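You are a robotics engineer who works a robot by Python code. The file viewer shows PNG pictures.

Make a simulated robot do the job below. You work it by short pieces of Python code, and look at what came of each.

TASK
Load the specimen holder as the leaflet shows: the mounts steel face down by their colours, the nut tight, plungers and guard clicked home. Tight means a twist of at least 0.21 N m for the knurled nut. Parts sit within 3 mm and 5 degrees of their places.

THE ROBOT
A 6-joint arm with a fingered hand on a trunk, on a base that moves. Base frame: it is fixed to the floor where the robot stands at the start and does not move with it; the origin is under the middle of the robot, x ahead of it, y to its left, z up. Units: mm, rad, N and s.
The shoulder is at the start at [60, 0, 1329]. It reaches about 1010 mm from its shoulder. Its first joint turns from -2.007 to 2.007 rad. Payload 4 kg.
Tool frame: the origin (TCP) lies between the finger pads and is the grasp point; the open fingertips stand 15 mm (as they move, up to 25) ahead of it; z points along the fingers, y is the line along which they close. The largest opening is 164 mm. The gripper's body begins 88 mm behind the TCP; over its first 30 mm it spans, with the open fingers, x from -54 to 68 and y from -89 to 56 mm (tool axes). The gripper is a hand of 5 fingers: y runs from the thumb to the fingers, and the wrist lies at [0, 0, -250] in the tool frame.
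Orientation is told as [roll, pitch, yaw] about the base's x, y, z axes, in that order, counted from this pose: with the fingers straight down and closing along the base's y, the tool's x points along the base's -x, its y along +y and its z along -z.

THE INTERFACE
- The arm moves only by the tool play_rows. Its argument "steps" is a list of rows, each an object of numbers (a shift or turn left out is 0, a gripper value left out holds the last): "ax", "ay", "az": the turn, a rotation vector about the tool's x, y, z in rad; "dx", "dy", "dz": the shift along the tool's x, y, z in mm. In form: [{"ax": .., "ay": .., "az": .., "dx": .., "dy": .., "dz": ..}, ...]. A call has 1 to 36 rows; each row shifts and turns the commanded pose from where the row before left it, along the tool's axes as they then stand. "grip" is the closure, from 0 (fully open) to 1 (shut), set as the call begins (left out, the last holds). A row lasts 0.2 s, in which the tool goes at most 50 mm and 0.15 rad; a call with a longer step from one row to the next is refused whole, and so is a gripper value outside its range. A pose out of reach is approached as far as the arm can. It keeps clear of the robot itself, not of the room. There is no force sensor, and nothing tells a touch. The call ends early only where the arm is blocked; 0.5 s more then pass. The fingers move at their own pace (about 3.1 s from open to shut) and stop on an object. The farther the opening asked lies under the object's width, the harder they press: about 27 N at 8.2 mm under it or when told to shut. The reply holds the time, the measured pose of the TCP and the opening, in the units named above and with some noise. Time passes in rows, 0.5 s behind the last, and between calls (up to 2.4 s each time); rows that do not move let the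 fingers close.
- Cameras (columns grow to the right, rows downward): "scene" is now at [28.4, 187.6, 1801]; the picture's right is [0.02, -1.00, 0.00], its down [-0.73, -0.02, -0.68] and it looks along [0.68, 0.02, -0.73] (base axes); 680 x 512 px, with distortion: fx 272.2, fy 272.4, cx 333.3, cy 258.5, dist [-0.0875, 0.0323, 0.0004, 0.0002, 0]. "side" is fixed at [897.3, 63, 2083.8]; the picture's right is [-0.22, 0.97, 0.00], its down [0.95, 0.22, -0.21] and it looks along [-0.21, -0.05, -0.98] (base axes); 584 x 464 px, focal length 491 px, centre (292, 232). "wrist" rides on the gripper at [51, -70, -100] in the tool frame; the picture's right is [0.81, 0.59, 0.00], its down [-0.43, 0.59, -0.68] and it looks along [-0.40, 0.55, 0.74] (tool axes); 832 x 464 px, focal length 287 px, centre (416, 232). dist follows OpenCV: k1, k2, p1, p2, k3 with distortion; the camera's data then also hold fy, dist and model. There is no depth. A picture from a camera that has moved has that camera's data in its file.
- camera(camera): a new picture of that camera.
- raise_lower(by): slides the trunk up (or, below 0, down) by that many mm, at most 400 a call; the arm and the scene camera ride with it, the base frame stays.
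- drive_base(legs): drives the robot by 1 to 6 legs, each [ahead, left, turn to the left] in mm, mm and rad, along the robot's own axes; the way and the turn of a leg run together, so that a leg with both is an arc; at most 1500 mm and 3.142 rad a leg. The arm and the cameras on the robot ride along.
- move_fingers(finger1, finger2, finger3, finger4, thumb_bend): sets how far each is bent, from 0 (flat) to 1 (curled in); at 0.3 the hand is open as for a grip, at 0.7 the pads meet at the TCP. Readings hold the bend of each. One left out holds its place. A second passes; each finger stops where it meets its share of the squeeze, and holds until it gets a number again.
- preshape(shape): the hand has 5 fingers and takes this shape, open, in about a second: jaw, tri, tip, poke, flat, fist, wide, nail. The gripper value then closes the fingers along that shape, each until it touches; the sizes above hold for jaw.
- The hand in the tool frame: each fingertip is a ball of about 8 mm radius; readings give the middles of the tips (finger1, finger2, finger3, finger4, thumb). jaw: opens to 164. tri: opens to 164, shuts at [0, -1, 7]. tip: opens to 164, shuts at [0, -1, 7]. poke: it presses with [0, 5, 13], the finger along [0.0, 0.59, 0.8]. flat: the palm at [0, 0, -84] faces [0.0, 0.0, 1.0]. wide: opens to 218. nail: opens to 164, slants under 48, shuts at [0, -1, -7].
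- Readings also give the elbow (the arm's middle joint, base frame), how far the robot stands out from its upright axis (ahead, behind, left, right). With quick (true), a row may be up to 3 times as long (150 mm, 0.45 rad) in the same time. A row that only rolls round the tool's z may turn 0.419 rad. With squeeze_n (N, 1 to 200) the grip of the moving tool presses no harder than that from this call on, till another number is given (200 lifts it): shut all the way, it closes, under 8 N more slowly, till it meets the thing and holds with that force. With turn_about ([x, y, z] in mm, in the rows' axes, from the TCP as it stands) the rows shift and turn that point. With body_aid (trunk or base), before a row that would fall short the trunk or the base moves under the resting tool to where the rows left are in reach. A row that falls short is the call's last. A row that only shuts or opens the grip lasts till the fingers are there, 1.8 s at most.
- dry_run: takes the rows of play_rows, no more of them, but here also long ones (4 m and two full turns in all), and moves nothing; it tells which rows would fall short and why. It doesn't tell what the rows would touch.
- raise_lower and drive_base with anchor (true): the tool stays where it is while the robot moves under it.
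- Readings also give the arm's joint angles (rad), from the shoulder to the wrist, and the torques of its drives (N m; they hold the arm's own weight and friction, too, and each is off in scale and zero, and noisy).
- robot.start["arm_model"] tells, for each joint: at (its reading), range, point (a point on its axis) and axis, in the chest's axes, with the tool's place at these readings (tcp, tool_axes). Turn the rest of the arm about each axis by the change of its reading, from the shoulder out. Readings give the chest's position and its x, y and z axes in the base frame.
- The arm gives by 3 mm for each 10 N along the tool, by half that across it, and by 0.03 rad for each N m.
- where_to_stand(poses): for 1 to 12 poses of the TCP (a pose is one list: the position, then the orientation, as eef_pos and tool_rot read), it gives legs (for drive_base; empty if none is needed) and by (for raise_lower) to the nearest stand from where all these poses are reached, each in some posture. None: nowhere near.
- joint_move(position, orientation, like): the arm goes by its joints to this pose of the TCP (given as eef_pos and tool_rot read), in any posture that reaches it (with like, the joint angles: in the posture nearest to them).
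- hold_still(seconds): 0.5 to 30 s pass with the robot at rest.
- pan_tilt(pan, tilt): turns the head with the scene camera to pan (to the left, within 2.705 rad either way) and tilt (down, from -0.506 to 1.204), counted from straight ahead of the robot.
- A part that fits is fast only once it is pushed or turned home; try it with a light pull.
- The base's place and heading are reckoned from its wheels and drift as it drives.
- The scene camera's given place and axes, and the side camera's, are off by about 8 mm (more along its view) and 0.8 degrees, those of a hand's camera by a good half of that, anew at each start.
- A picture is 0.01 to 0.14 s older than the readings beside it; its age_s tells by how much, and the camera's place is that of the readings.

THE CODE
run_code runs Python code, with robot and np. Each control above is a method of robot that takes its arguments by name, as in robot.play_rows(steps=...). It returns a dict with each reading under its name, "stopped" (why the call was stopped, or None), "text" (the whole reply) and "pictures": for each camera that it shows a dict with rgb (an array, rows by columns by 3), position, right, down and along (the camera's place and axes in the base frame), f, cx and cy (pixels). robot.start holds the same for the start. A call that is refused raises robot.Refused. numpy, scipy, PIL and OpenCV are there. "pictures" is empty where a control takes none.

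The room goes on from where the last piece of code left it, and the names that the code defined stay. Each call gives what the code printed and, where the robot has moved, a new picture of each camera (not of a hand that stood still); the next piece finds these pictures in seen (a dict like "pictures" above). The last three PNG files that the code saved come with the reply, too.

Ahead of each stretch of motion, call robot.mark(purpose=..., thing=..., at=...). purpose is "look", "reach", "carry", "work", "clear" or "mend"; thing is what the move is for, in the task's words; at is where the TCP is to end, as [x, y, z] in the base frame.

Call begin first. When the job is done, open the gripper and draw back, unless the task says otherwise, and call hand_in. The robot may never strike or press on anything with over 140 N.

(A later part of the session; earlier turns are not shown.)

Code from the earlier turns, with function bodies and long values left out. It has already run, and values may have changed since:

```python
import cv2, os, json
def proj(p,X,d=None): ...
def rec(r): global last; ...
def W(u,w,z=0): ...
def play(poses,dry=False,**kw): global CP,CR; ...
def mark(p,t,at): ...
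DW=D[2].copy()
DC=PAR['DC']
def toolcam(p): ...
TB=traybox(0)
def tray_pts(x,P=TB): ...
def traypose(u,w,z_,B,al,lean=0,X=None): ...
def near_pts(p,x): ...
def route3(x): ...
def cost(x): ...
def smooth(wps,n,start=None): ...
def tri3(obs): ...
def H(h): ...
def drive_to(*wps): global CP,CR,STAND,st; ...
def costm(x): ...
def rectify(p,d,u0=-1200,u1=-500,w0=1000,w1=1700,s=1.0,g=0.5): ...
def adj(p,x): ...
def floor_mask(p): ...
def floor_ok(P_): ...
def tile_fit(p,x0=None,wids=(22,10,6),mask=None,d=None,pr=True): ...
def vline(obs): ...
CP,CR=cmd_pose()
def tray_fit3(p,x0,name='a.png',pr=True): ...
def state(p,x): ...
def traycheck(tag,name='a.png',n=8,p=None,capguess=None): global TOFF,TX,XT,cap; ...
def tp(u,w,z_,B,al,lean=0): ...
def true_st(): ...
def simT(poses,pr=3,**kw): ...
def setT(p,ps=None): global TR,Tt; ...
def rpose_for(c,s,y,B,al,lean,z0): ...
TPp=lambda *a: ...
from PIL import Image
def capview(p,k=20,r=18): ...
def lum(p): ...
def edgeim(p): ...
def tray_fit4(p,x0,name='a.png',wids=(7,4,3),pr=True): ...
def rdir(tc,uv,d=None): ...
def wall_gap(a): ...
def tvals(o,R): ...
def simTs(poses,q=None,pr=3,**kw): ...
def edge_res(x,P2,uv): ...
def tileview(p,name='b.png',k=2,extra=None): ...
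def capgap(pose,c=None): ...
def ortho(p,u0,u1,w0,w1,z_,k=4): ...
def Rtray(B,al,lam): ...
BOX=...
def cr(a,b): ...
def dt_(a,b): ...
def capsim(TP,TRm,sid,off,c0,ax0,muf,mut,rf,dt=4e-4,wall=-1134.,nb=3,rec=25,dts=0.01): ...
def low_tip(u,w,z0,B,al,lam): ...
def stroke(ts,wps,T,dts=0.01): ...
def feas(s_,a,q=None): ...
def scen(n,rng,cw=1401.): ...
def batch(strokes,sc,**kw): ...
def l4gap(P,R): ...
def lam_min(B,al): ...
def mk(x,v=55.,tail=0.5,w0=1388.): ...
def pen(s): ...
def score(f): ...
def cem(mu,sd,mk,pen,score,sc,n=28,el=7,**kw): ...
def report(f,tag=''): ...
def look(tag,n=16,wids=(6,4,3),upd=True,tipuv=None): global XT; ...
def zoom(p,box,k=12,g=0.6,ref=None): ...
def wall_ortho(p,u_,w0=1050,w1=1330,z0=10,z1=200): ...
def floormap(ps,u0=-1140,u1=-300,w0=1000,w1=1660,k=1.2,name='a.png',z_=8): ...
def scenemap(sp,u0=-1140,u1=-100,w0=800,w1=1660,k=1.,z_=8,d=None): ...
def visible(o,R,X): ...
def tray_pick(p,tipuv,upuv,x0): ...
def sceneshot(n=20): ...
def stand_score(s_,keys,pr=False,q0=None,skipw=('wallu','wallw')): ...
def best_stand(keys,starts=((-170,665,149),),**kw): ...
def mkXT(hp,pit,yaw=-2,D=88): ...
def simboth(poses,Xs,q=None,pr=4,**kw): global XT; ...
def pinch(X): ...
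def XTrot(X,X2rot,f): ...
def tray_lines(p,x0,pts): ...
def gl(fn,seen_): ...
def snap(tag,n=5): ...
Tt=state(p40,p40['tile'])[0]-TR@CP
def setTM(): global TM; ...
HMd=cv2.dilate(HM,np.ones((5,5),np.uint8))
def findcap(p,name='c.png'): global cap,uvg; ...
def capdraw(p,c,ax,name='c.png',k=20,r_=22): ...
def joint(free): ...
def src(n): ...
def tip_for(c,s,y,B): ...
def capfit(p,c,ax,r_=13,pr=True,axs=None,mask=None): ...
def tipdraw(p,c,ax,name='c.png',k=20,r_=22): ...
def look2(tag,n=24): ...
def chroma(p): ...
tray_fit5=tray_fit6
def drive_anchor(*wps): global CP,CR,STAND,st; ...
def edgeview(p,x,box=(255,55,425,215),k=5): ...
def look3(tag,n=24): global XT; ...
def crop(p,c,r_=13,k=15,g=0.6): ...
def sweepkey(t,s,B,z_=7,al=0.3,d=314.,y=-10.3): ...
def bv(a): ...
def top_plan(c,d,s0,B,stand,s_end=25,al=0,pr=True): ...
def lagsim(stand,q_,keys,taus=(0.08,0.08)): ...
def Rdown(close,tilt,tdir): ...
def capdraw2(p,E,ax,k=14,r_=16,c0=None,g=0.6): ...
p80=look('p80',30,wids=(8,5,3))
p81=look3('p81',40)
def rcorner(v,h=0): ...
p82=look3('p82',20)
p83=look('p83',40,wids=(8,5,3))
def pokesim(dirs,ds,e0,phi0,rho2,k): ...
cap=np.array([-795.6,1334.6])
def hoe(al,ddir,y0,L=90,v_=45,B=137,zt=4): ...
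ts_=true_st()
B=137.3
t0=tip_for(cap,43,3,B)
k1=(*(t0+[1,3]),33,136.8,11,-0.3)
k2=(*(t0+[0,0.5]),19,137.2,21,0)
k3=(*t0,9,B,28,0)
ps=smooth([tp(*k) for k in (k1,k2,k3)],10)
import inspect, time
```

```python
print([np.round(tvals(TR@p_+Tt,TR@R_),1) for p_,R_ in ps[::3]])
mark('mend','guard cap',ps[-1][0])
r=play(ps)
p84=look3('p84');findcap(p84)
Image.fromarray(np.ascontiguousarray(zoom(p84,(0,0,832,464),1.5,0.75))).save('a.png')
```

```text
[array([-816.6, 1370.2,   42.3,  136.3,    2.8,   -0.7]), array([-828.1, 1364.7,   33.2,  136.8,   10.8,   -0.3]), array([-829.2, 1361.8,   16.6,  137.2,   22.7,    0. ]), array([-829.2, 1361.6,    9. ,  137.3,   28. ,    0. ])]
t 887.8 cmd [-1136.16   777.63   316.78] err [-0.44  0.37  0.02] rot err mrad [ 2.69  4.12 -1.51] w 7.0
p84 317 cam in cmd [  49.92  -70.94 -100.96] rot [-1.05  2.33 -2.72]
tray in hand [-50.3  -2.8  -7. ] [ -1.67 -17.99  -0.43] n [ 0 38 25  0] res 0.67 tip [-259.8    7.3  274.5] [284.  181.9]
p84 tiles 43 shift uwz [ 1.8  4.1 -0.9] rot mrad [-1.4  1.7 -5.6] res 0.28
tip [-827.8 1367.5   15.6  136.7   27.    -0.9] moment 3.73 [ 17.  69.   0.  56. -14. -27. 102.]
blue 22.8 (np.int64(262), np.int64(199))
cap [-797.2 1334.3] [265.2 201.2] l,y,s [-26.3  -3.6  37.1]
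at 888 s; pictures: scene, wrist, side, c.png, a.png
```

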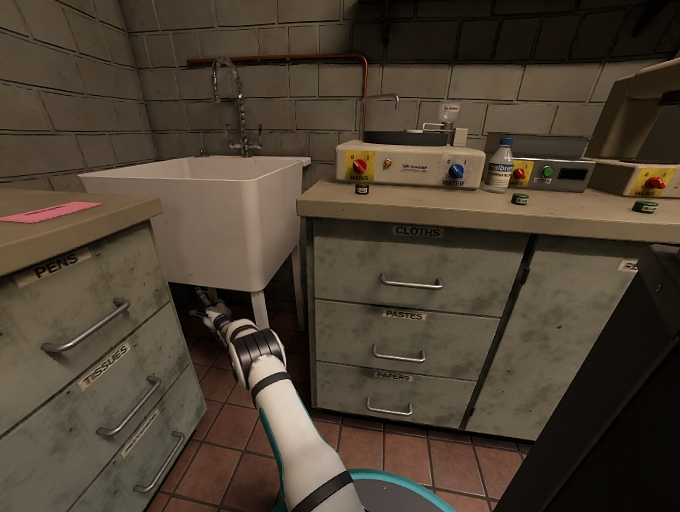

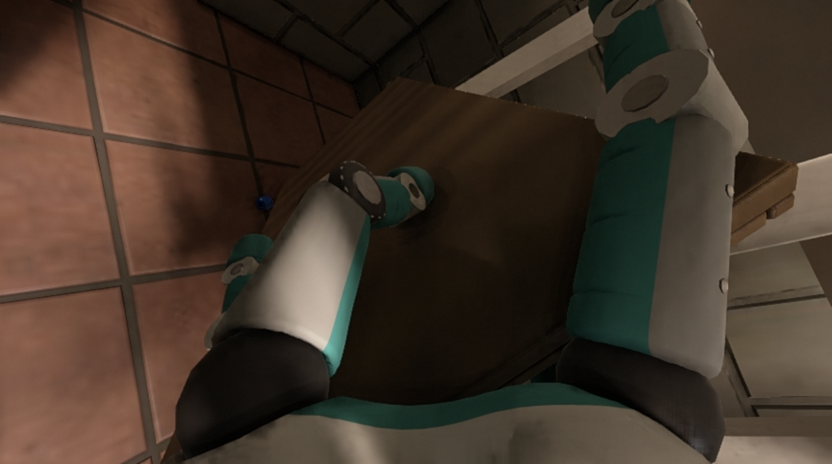

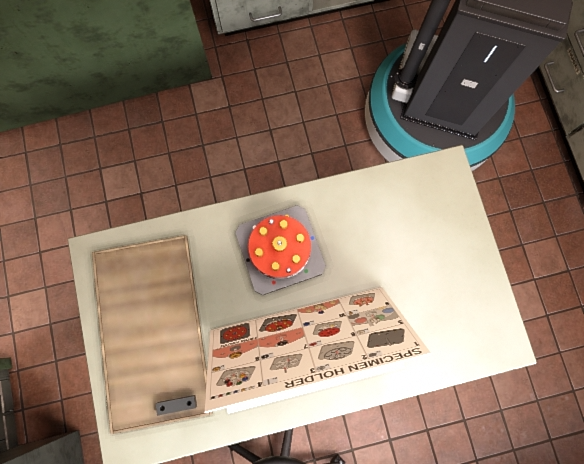

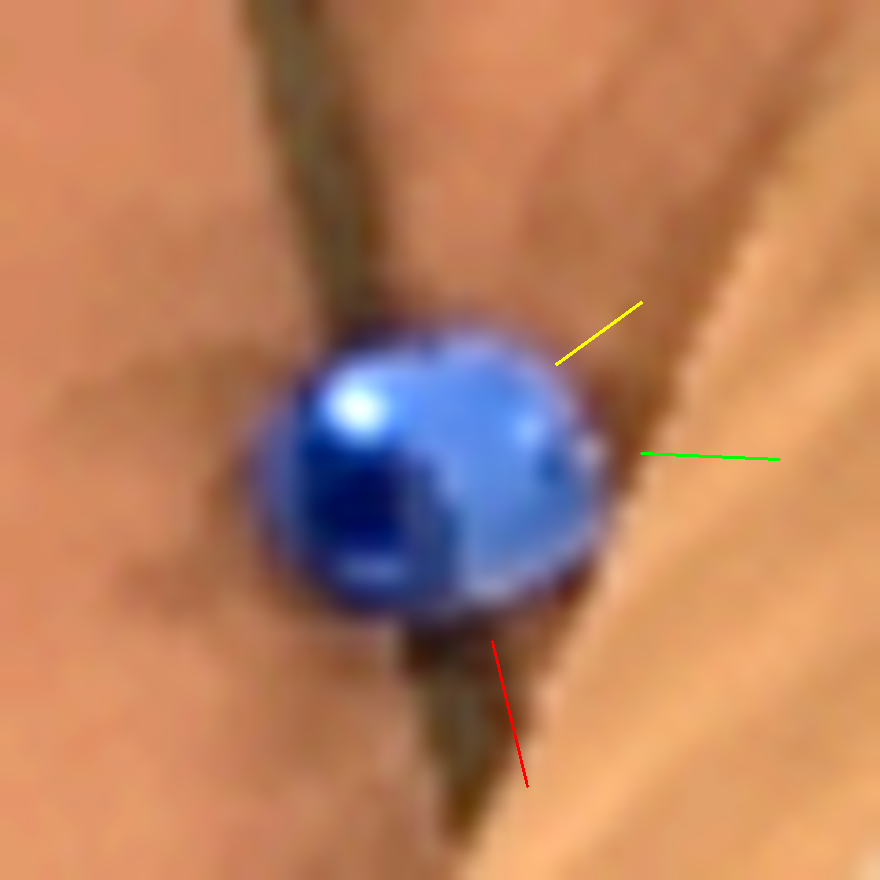

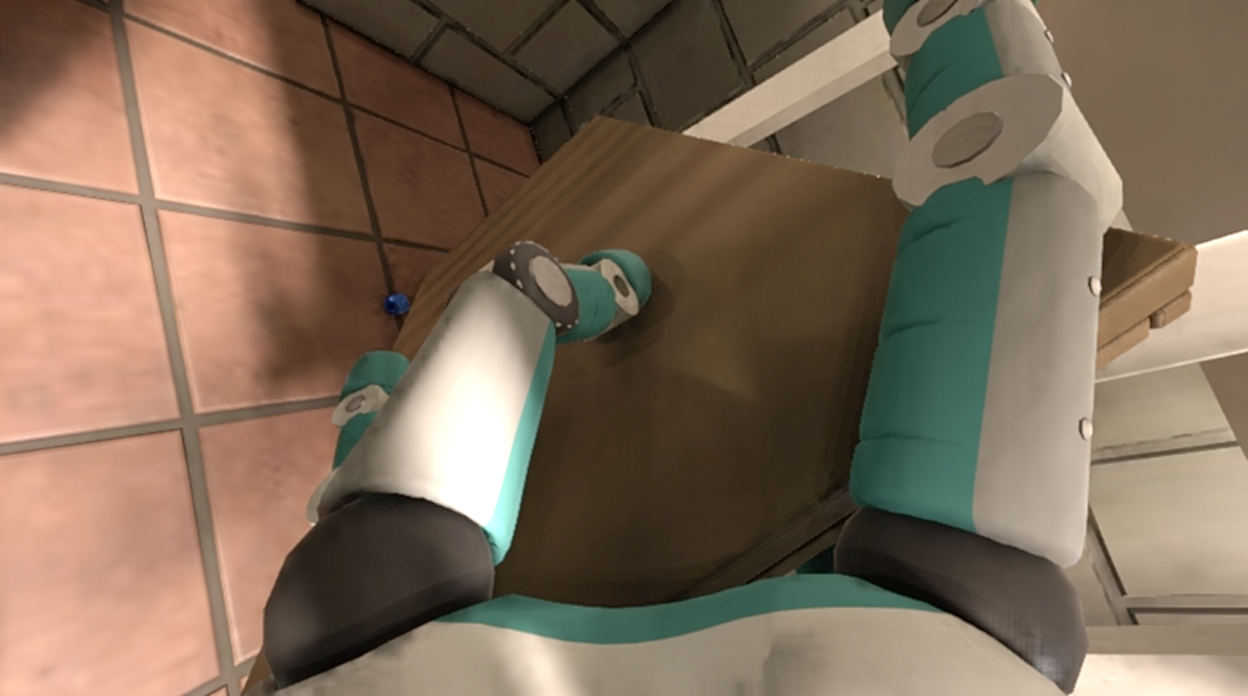

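```python
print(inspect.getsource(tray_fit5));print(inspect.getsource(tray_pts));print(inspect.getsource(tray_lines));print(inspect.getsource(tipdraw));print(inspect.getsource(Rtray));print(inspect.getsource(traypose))
p85=look('p85',24);findcap(p85)
```

```text
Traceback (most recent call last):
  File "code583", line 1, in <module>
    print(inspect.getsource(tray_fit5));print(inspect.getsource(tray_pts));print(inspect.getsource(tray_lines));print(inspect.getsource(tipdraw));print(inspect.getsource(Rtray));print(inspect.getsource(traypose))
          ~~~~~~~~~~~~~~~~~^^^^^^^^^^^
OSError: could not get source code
at 888 s; pictures: none, as the robot has not moved
```

```python
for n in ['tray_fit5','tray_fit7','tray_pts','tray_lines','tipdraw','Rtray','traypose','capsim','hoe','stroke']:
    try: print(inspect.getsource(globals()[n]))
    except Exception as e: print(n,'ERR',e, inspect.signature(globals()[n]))
p85=look('p85',24);findcap(p85)
```

```text
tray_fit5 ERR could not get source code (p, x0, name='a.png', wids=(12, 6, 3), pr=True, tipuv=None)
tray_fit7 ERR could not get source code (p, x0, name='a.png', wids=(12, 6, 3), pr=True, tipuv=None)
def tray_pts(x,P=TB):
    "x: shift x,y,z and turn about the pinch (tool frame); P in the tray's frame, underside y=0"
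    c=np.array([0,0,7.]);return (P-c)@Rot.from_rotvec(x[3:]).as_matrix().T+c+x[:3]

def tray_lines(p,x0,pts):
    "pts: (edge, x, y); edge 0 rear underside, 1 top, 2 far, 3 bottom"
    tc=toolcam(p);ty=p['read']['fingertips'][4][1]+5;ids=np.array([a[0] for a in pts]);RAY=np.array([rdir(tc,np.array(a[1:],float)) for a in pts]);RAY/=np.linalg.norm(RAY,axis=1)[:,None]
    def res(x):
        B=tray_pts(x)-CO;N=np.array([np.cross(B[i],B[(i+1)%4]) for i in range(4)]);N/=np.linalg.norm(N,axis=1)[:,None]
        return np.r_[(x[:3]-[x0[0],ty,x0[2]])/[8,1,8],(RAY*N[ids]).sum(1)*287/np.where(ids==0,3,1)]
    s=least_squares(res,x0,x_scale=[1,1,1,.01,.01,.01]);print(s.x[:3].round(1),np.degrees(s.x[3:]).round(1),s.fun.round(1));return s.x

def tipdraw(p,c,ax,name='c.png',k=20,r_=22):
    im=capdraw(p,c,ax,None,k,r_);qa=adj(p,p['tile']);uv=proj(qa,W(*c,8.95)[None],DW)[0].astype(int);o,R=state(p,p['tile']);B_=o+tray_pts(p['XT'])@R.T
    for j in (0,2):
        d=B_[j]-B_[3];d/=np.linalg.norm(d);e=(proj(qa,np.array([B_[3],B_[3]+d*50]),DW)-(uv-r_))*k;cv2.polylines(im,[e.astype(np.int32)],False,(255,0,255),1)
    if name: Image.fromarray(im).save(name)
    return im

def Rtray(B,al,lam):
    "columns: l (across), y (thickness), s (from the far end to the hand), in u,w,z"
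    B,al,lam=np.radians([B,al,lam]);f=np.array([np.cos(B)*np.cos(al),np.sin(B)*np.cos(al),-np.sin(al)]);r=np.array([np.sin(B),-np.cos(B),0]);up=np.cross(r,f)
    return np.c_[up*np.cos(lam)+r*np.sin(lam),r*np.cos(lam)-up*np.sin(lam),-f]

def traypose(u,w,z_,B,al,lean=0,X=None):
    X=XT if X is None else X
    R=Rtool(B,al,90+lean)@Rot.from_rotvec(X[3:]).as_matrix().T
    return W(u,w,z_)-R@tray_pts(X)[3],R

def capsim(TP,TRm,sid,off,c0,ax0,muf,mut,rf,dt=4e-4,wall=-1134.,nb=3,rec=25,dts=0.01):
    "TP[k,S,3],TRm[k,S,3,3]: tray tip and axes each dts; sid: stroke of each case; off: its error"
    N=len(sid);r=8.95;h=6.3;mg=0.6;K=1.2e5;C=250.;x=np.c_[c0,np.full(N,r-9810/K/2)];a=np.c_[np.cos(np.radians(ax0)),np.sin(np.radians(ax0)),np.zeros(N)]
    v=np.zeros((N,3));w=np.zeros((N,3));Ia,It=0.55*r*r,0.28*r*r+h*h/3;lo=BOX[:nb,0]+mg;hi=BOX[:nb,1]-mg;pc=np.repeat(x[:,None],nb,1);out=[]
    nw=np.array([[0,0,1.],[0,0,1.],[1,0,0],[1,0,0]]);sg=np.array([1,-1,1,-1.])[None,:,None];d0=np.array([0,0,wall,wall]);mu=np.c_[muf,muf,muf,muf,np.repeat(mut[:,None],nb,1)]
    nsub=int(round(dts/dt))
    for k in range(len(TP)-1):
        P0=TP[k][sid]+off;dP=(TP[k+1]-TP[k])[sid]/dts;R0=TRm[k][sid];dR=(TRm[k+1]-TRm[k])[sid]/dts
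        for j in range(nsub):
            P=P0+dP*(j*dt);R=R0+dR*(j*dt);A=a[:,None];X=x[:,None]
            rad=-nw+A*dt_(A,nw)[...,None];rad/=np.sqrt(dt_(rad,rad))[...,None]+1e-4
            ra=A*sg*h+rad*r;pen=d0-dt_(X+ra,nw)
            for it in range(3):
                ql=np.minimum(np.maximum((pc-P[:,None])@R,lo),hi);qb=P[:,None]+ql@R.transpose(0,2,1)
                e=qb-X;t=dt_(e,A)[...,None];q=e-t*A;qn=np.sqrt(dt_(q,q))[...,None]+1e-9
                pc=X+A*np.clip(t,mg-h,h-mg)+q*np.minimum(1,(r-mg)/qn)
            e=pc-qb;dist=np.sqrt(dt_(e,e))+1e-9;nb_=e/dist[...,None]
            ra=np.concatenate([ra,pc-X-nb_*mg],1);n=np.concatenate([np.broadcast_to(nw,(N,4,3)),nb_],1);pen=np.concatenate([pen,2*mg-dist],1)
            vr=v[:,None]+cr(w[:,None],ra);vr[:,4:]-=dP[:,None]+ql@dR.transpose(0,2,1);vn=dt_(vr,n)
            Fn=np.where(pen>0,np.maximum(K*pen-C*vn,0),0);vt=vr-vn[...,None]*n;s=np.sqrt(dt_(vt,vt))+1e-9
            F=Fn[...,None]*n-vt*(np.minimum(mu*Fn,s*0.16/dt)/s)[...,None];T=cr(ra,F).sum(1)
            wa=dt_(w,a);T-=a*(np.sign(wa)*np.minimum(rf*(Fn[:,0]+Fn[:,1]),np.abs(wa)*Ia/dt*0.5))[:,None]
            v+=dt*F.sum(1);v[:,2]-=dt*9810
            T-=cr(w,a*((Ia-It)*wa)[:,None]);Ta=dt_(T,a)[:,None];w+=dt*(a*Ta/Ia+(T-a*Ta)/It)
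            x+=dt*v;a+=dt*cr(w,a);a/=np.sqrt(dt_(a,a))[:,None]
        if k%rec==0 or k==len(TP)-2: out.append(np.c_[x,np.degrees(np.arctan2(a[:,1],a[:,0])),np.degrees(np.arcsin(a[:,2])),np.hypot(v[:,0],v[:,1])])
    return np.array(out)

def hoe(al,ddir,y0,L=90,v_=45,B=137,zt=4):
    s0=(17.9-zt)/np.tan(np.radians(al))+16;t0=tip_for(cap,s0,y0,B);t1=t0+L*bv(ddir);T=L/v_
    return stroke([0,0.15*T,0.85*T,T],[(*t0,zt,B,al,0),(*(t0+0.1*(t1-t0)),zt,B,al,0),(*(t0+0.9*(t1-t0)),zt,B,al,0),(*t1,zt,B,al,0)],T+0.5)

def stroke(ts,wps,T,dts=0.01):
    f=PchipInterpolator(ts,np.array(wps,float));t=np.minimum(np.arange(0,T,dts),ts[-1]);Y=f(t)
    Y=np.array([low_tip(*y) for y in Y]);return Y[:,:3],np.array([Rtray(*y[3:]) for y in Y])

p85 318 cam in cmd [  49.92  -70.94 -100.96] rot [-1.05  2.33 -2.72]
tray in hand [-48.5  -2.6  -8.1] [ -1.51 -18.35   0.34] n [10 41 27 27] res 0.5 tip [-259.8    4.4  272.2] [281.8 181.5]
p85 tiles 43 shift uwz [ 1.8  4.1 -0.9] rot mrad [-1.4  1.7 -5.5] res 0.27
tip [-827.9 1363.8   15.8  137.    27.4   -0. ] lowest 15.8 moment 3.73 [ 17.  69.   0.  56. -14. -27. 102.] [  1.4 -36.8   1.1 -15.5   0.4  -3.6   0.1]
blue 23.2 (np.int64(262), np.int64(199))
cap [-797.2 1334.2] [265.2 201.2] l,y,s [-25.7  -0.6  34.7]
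at 888 s; pictures: a.png, c.png
```

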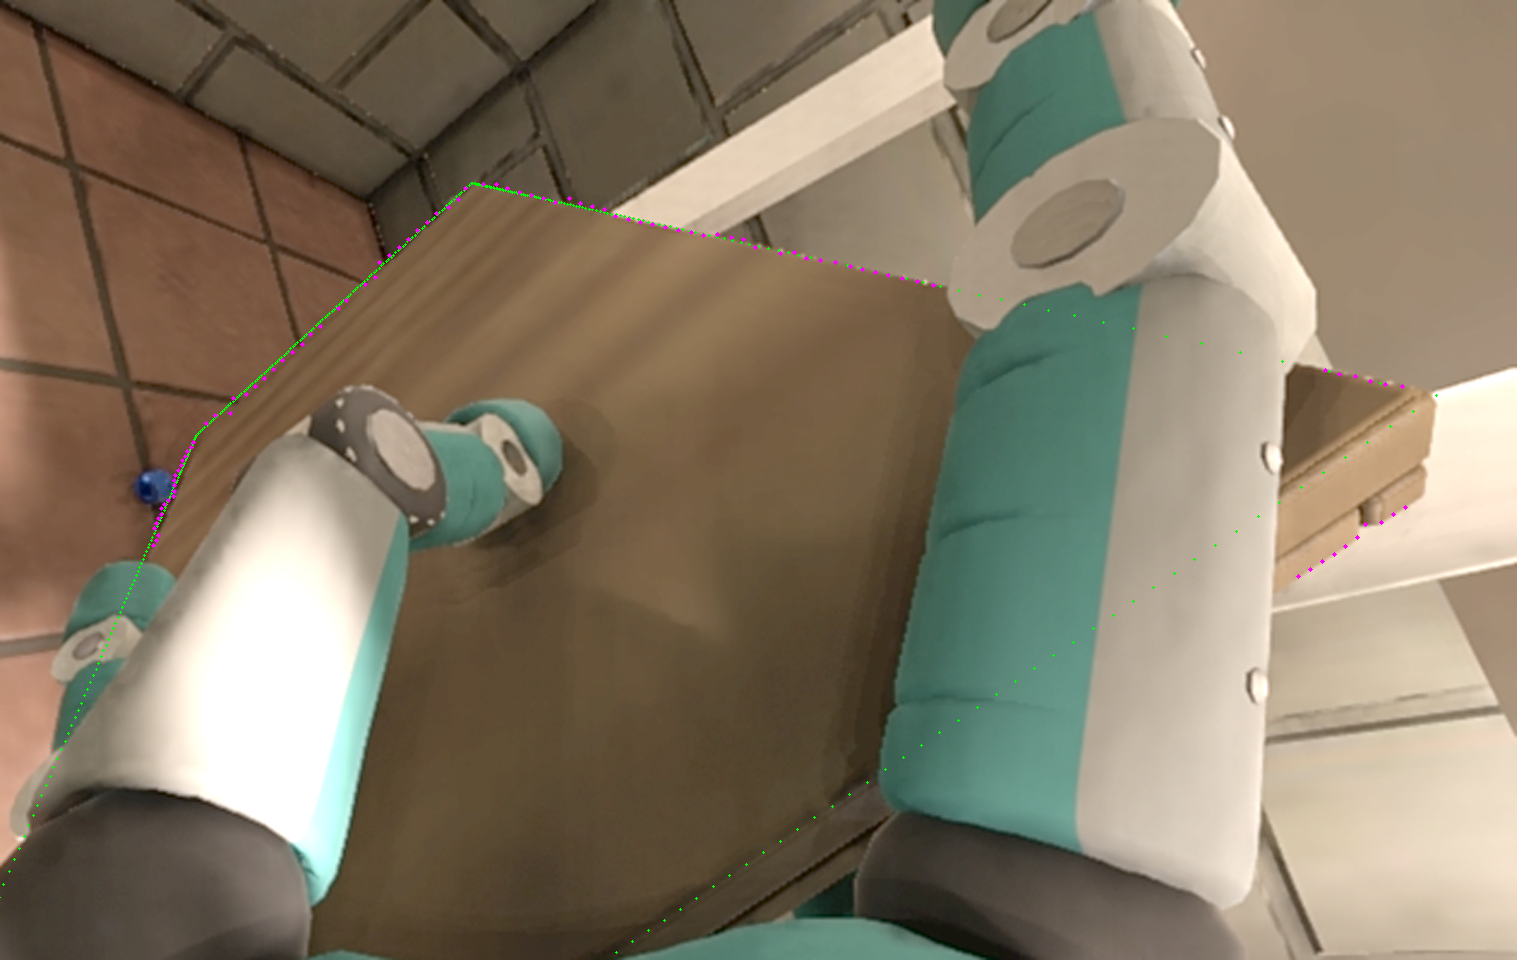

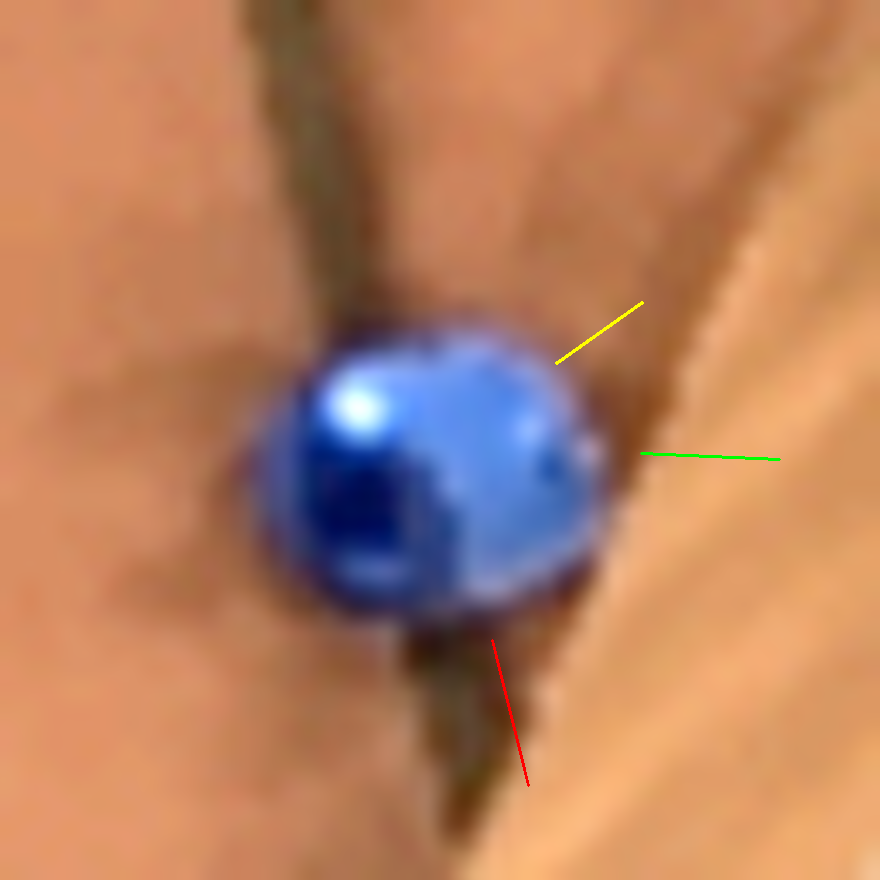

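```python
c_,a_=capfit(p85,cap,108,axs=range(88,135,6))
setT(p85,[p84,p85])
print(tvals(TR@CP+Tt,TR@CR).round(1))
for c in (c_,cap):
    v=p85['tv'];d=np.r_[c,9]-v[:3];print(Rtray(*v[3:]).T@d)
print(BOX)
tipdraw(p85,c_,a_);
```

```text
88:6.2 94:5.8 100:5.4 106:5.1 112:5.1 118:5.4 124:6.0 130:6.7
best (np.float64(5.09), 112, array([-795.2, 1333.7]))
[-827.9 1363.8   15.8  137.    27.4   -0. ]
[-26.51   0.33  36.33]
[-25.67  -0.64  34.69]
[[[  0.   0.   0.]
  [229.   8. 417.]]

 [[  0.   0.   0.]
  [229.  13.   5.]]

 [[  0.   0.   0.]
  [  5.  13. 417.]]

 [[ 36.   8.  56.]
  [190.  24.  82.]]

 [[ 36.   8. 135.]
  [190.  24. 161.]]]
at 888 s; pictures: c.png
```

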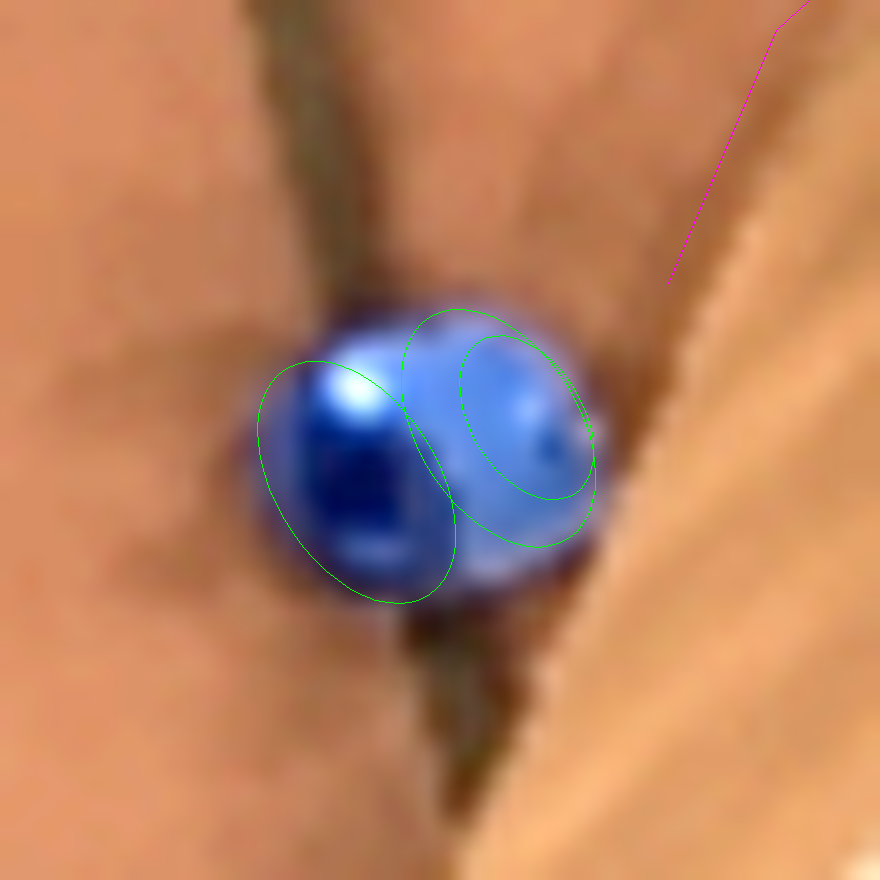

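```python
Image.fromarray(np.ascontiguousarray(zoom(p85,(235,150,315,240),11,0.6))).save('a.png')
Image.fromarray(np.ascontiguousarray(zoom(p83,(235,140,335,240),10,0.6))).save('b.png')
print(p83['XT'][:3],np.degrees(p83['XT'][3:]),tray_pts(p83['XT'])[3])
for p_ in (p80,p81,p82,p83,p84,p85): print(tray_pts(p_['XT'])[3].round(1),np.degrees(p_['XT'][3:]).round(2))
```

```text
[-49.92  -2.9   -6.92] [ -1.45 -18.52   0.3 ] [-262.07    3.85  272.72]
[-258.3   -0.2  277.3] [ -1.03 -17.75   0.84]
[-259.1   -0.6  276.7] [ -1.03 -17.93   0.95]
[-261.5   -0.4  275. ] [ -1.07 -18.38   0.98]
[-262.1    3.9  272.7] [ -1.45 -18.52   0.3 ]
[-259.8    7.3  274.5] [ -1.67 -17.99  -0.43]
[-259.8    4.4  272.2] [ -1.51 -18.35   0.34]
at 888 s; pictures: a.png, b.png
```

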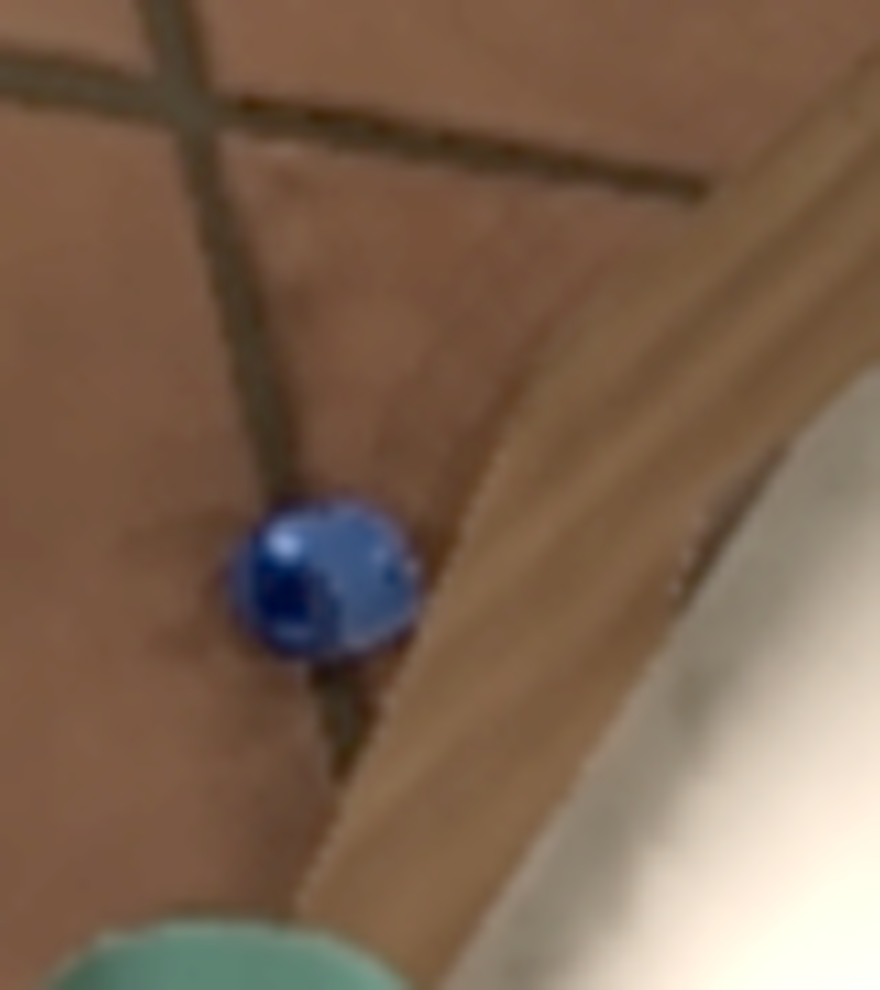

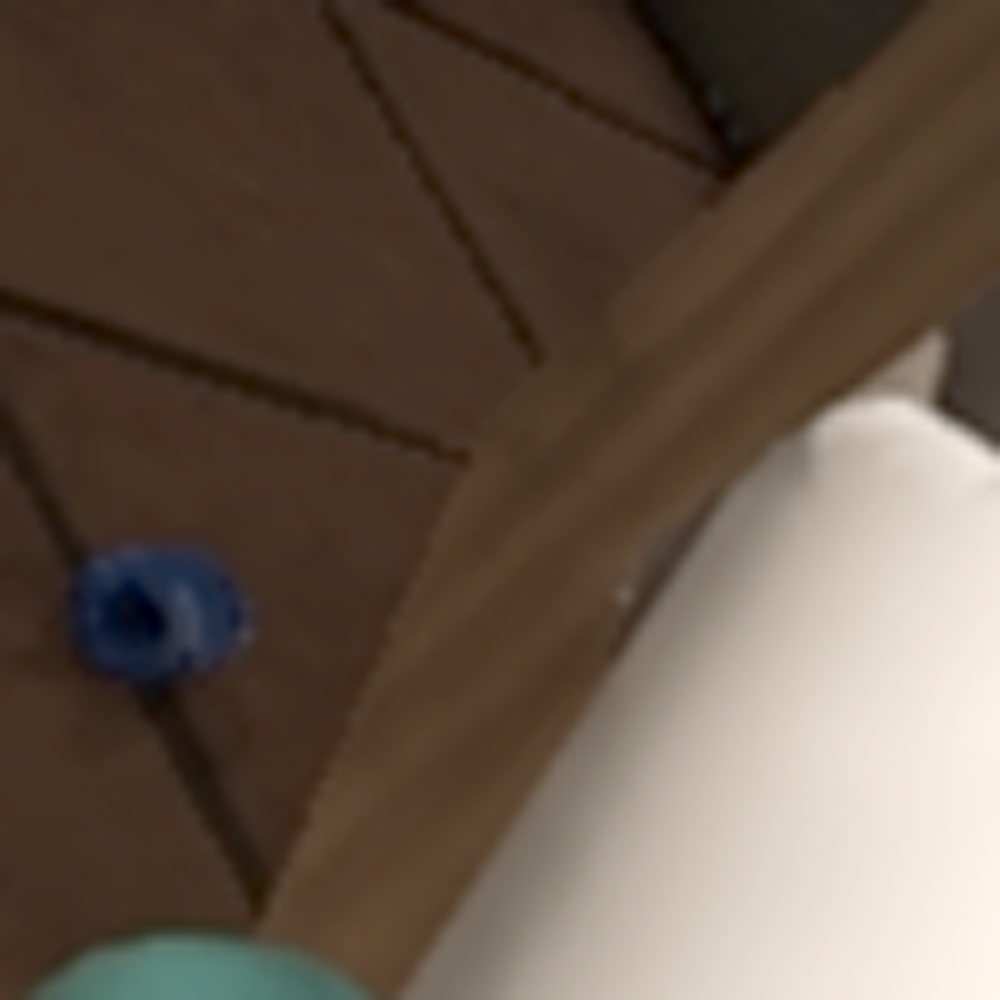

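```python
from scipy.ndimage import map_coordinates, gaussian_filter1d
def edge_pts(p,x0,j,ts,wid=5,feat='hue'):
    tc=toolcam(p);B_=tray_pts(x0);a,b=B_[j],B_[(j+1)%4];f=p['rgb'].astype(float)
    g=f[:,:,1]/(f[:,:,0]+2) if feat=='hue' else np.log(f[:,:,1]+2)
    out=[]
    for t in ts:
        P_=a+(b-a)*t;e=proj(tc,np.array([P_,P_+(b-a)*0.01]),DW);d=e[1]-e[0];d/=np.linalg.norm(d);n=np.array([-d[1],d[0]])
        if HMd[int(np.clip(e[0][1],0,463)),int(np.clip(e[0][0],0,831))]>0: continue
        s=np.arange(-wid,wid+.01,.25);pr=np.mean([map_coordinates(g,(e[0]+d*k+s[:,None]*n-0.5).T[::-1],order=1) for k in (-2,-1,0,1,2)],0)
        dv=gaussian_filter1d(pr,3,order=1);i=np.argmax(np.abs(dv[2:-2]))+2
        out.append((j,*(e[0]+n*s[i]),s[i],dv[i]))
    return np.array(out)
print(TB)
for ft in ('hue','lum'):
    e=edge_pts(p85,p84['XT'],3,np.linspace(0.01,0.3,15),feat=ft);print(ft,e[:,1:].round(2))
```

```text
[[-114.5    0.   -84. ]
 [ 114.5    0.   -84. ]
 [ 114.5    0.   333. ]
 [-114.5    0.   333. ]]
hue [[284.01 183.1   -0.5   -0.01]
 [283.13 185.14  -0.5   -0.01]
 [281.98 187.14  -0.25  -0.01]
 [280.81 189.22   0.    -0.01]
 [279.83 191.47   0.    -0.01]
 [278.59 193.71   0.25  -0.01]
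 [277.54 196.13   0.25  -0.01]
 [276.68 198.74   0.    -0.02]
 [272.1  199.86   3.75   0.04]
 [272.07 203.07   2.5    0.06]
 [271.31 206.08   2.     0.06]
 [269.12 208.62   3.     0.03]
 [270.09 212.67   0.5   -0.02]
 [268.94 215.95   0.25  -0.02]
 [267.5  219.27   0.25  -0.02]]
lum [[284.24 183.2   -0.75  -0.03]
 [283.35 185.24  -0.75  -0.04]
 [281.98 187.14  -0.25  -0.04]
 [280.81 189.22   0.    -0.05]
 [279.83 191.47   0.    -0.06]
 [278.82 193.81   0.    -0.06]
 [277.54 196.13   0.25  -0.06]
 [276.68 198.74   0.    -0.07]
 [275.54 201.35   0.    -0.09]
 [274.37 204.06   0.    -0.07]
 [273.15 206.88   0.    -0.08]
 [271.87 209.81   0.    -0.1 ]
 [270.09 212.67   0.5   -0.09]
 [268.94 215.95   0.25  -0.11]
 [267.5  219.27   0.25  -0.11]]
at 888 s; pictures: none, as the robot has not moved
```

```python
XT=p84['XT'].copy();setT(p84)
v0=tvals(TR@CP+Tt,TR@CR);print(v0.round(1))
cap=np.array([-795.5,1333.9])
Bq=137.2
t0=tip_for(cap,42,3.0,Bq);t1=tip_for(cap,34,3.0,Bq);t2=t0+88*bv(317.2);print(t0,t1,t2)
ps=smooth([tp(*t0,8,Bq,27.8),tp(*t1,6,Bq,28),tp(*t2,6,Bq,28)],16)
for p_,R_ in ps: print(tvals(TR@p_+Tt,TR@R_).round(1))
simTs(ps,pr=4);play(ps,dry=True)
```

```text
[-827.8 1367.5   15.6  136.7   27.    -0.9]
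[-828.35 1360.24] [-822.49 1354.8 ] [-763.79 1300.44]
[-827.9 1366.6   14.7  136.8   27.1   -0.8]
[-828.2 1364.2   12.1  137.    27.4   -0.4]
[-828.4 1361.1    9.   137.2   27.7   -0.1]
[-826.1 1358.     6.7  137.2   27.9    0. ]
[-820.3 1352.8    6.   137.2   28.     0. ]
[-814.5 1347.4    6.   137.2   28.     0. ]
[-808.2 1341.6    6.   137.2   28.     0. ]
[-801.5 1335.3    5.9  137.2   28.     0. ]
[-794.6 1328.9    5.9  137.2   28.     0. ]
[-787.7 1322.6    5.9  137.2   28.     0. ]
[-781.3 1316.6    5.9  137.2   28.     0. ]
[-775.4 1311.2    5.9  137.2   28.     0. ]
[-770.6 1306.7    6.   137.2   28.     0. ]
[-766.9 1303.3    6.   137.2   28.     0. ]
[-764.6 1301.2    6.   137.2   28.     0. ]
[-763.8 1300.4    6.   137.2   28.     0. ]
0 [-828. 1367.   15.] [ 17.  70.  55. -15. -27. 102.]  hand-pipe 30 tray-pipe 44 tray-l4 46
4 [-820. 1353.    6.] [ 17.  69.  58. -15. -28. 103.]  hand-pipe 38 wrist-l1 44 tray-pipe 45
8 [-795. 1329.    6.] [ 17.  63.  70. -13. -33. 100.]  wrist-l1 36 tray-pipe 45 fore-l1 52
12 [-771. 1307.    6.] [ 18.  58.  79. -12. -38.  99.]  wrist-l1 40 hand-l1 44 tray-pipe 49
15 [-764. 1300.    6.] [ 18.  57.  82. -12. -39.  99.]  wrist-l1 43 hand-l1 43 tray-pipe 51
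worst (30.912809222839023, 'hand', 'pipe')
16 every row is in reach
at 888 s; pictures: scene, wrist, side
```

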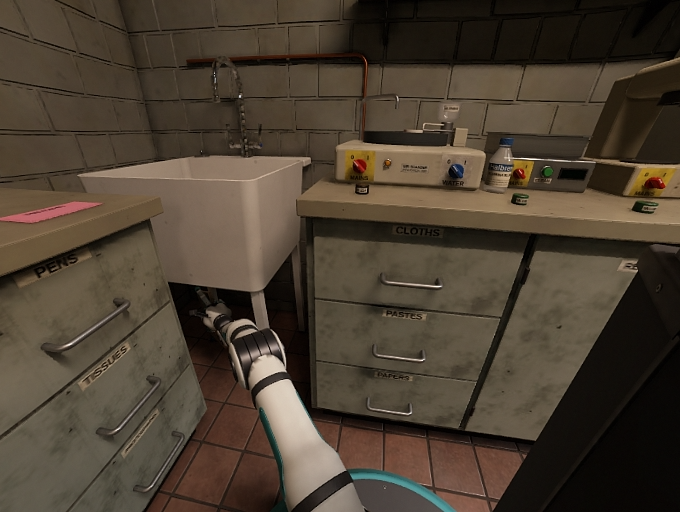

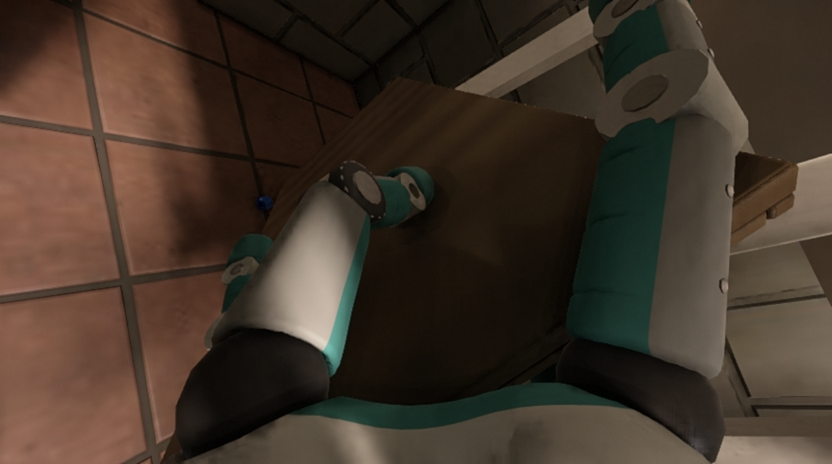

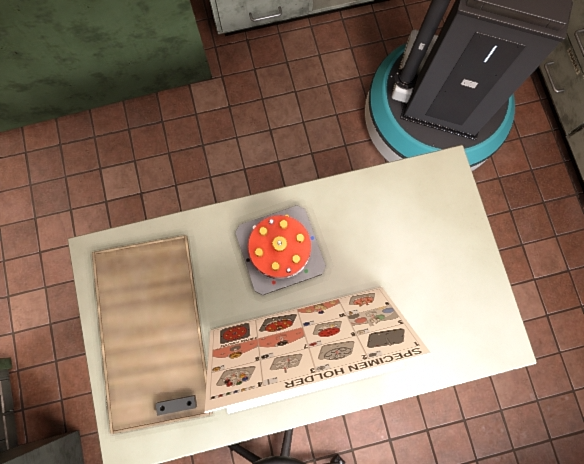

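```python
mark('mend','guard cap',ps[-1][0])
r=play(ps)
p86=look3('p86');findcap(p86)
Image.fromarray(np.ascontiguousarray(zoom(p86,(205,130,345,260),7,0.6))).save('a.png')
```

```text
t 891.2 cmd [-1052.34   753.11   311.31] err [-0.76 -0.41 -0.81] rot err mrad [ 4.63  2.91 -3.22] w 7.0
p86 319 cam in cmd [  50.91  -71.3  -100.16] rot [-3.83  0.53 -2.32]
tray in hand [-50.3  -2.8  -7. ] [ -1.65 -18.07  -0.62] n [ 0 38 26  0] res 0.88 tip [-260.2    7.7  274.2] [284.  182.4]
p86 tiles 44 shift uwz [ 1.6  4.1 -2.3] rot mrad [-1.5  1.  -5.2] res 0.21
tip [-762.6 1301.2    4.5  137.    28.2   -0.2] moment 3.61 [ 17.  56.   0.  83. -11. -40.  98.]
blue -0.8 (np.int64(371), np.int64(66))
at 892 s; pictures: scene, wrist, side, a.png
```

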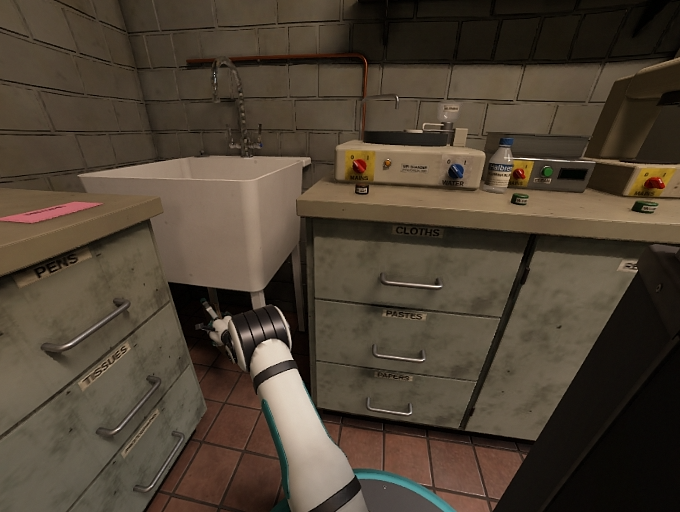

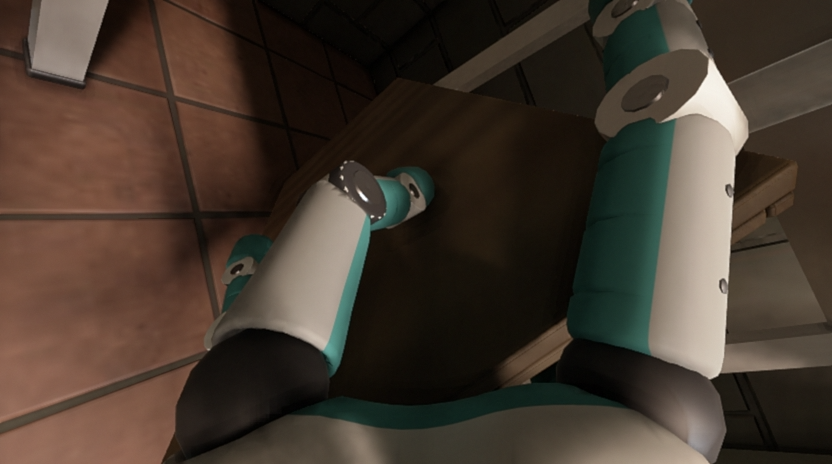

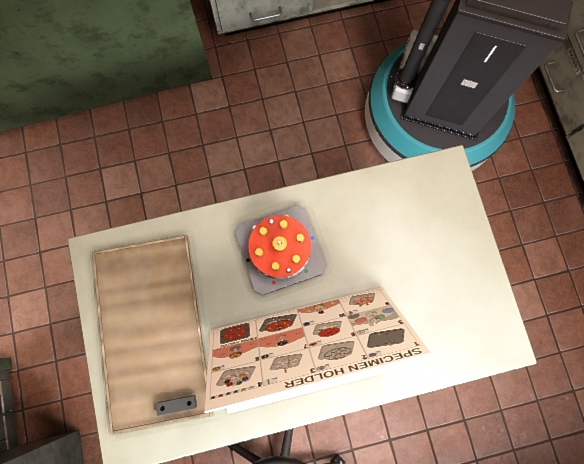

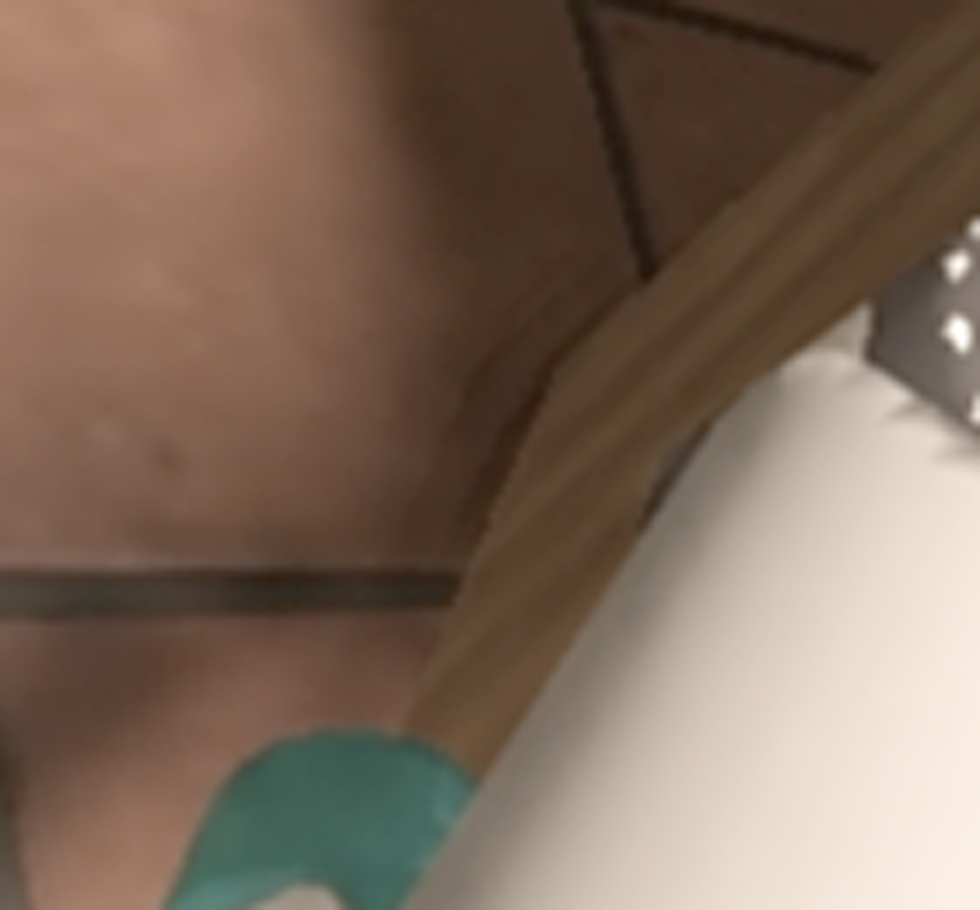

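```python
qa=adj(p86,p86['tile']);v=p86['tv']
im=np.ascontiguousarray(zoom(p86,(205,130,345,260),7,0.6))
for c,col in [((-795.5,1333.9),(0,0,255)),(tip_for(v[:2],-30,-3,137),(0,255,0)),(tip_for(v[:2],-30,-8,137),(0,255,255)),(tip_for(v[:2],-30,-13,137),(255,255,0))]:
    C=W(*c,8.95);e=proj(qa,C[None],DW)[0];rad=8.95*287/((C-qa['position'])@qa['along']);print(np.round(c,1),e.round(1),rad)
    cv2.circle(im,tuple(int(t) for t in (e-[205,130])*7),int(rad*7),col,1)
Image.fromarray(im).save('a.png')
```

```text
[-795.5 1333.9] [299.3 164.5] 5.452478929984336
[-738.6 1282.9] [277.8 195.2] 6.104881983726977
[-735.2 1286.6] [280.7 197.5] 6.067264135672563
[-731.8 1290.3] [283.6 199.8] 6.030107045463002
at 892 s; pictures: a.png
```

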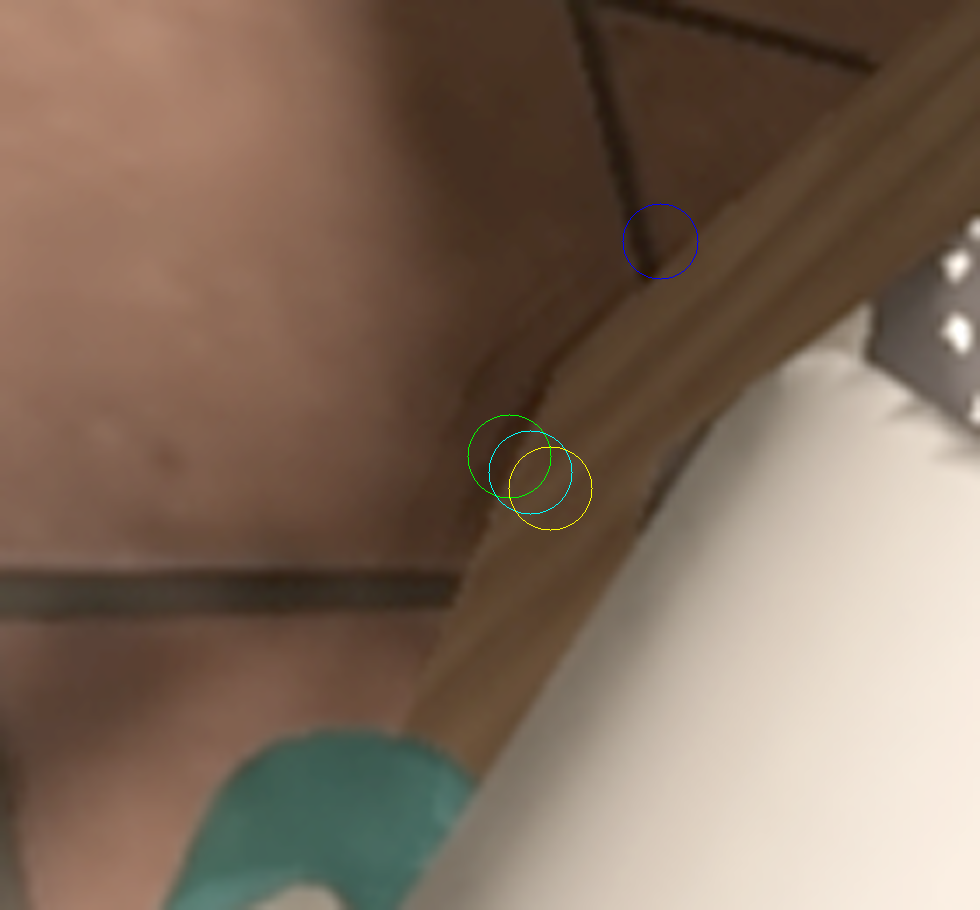

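```python
sp=sceneshot(30)
Image.fromarray(scenemap(sp,-950,-450,1050,1550,2.)).save('a.png')
Image.fromarray(np.ascontiguousarray(zoom(sp,(165,270,325,400),7,0.45))).save('b.png')
for c in [(-795.5,1333.9),(-731,1290),(-740,1340),(-700,1300)]:
    print(c,proj(sp,((W(*c,9)-Tt)@TR)[None],DC).round(1))
```

```text
(-795.5, 1333.9) [[212.  339.4]]
(-731, 1290) [[218.9 347.4]]
(-740, 1340) [[222.5 340.2]]
(-700, 1300) [[225.7 347. ]]
at 892 s; pictures: a.png, b.png
```

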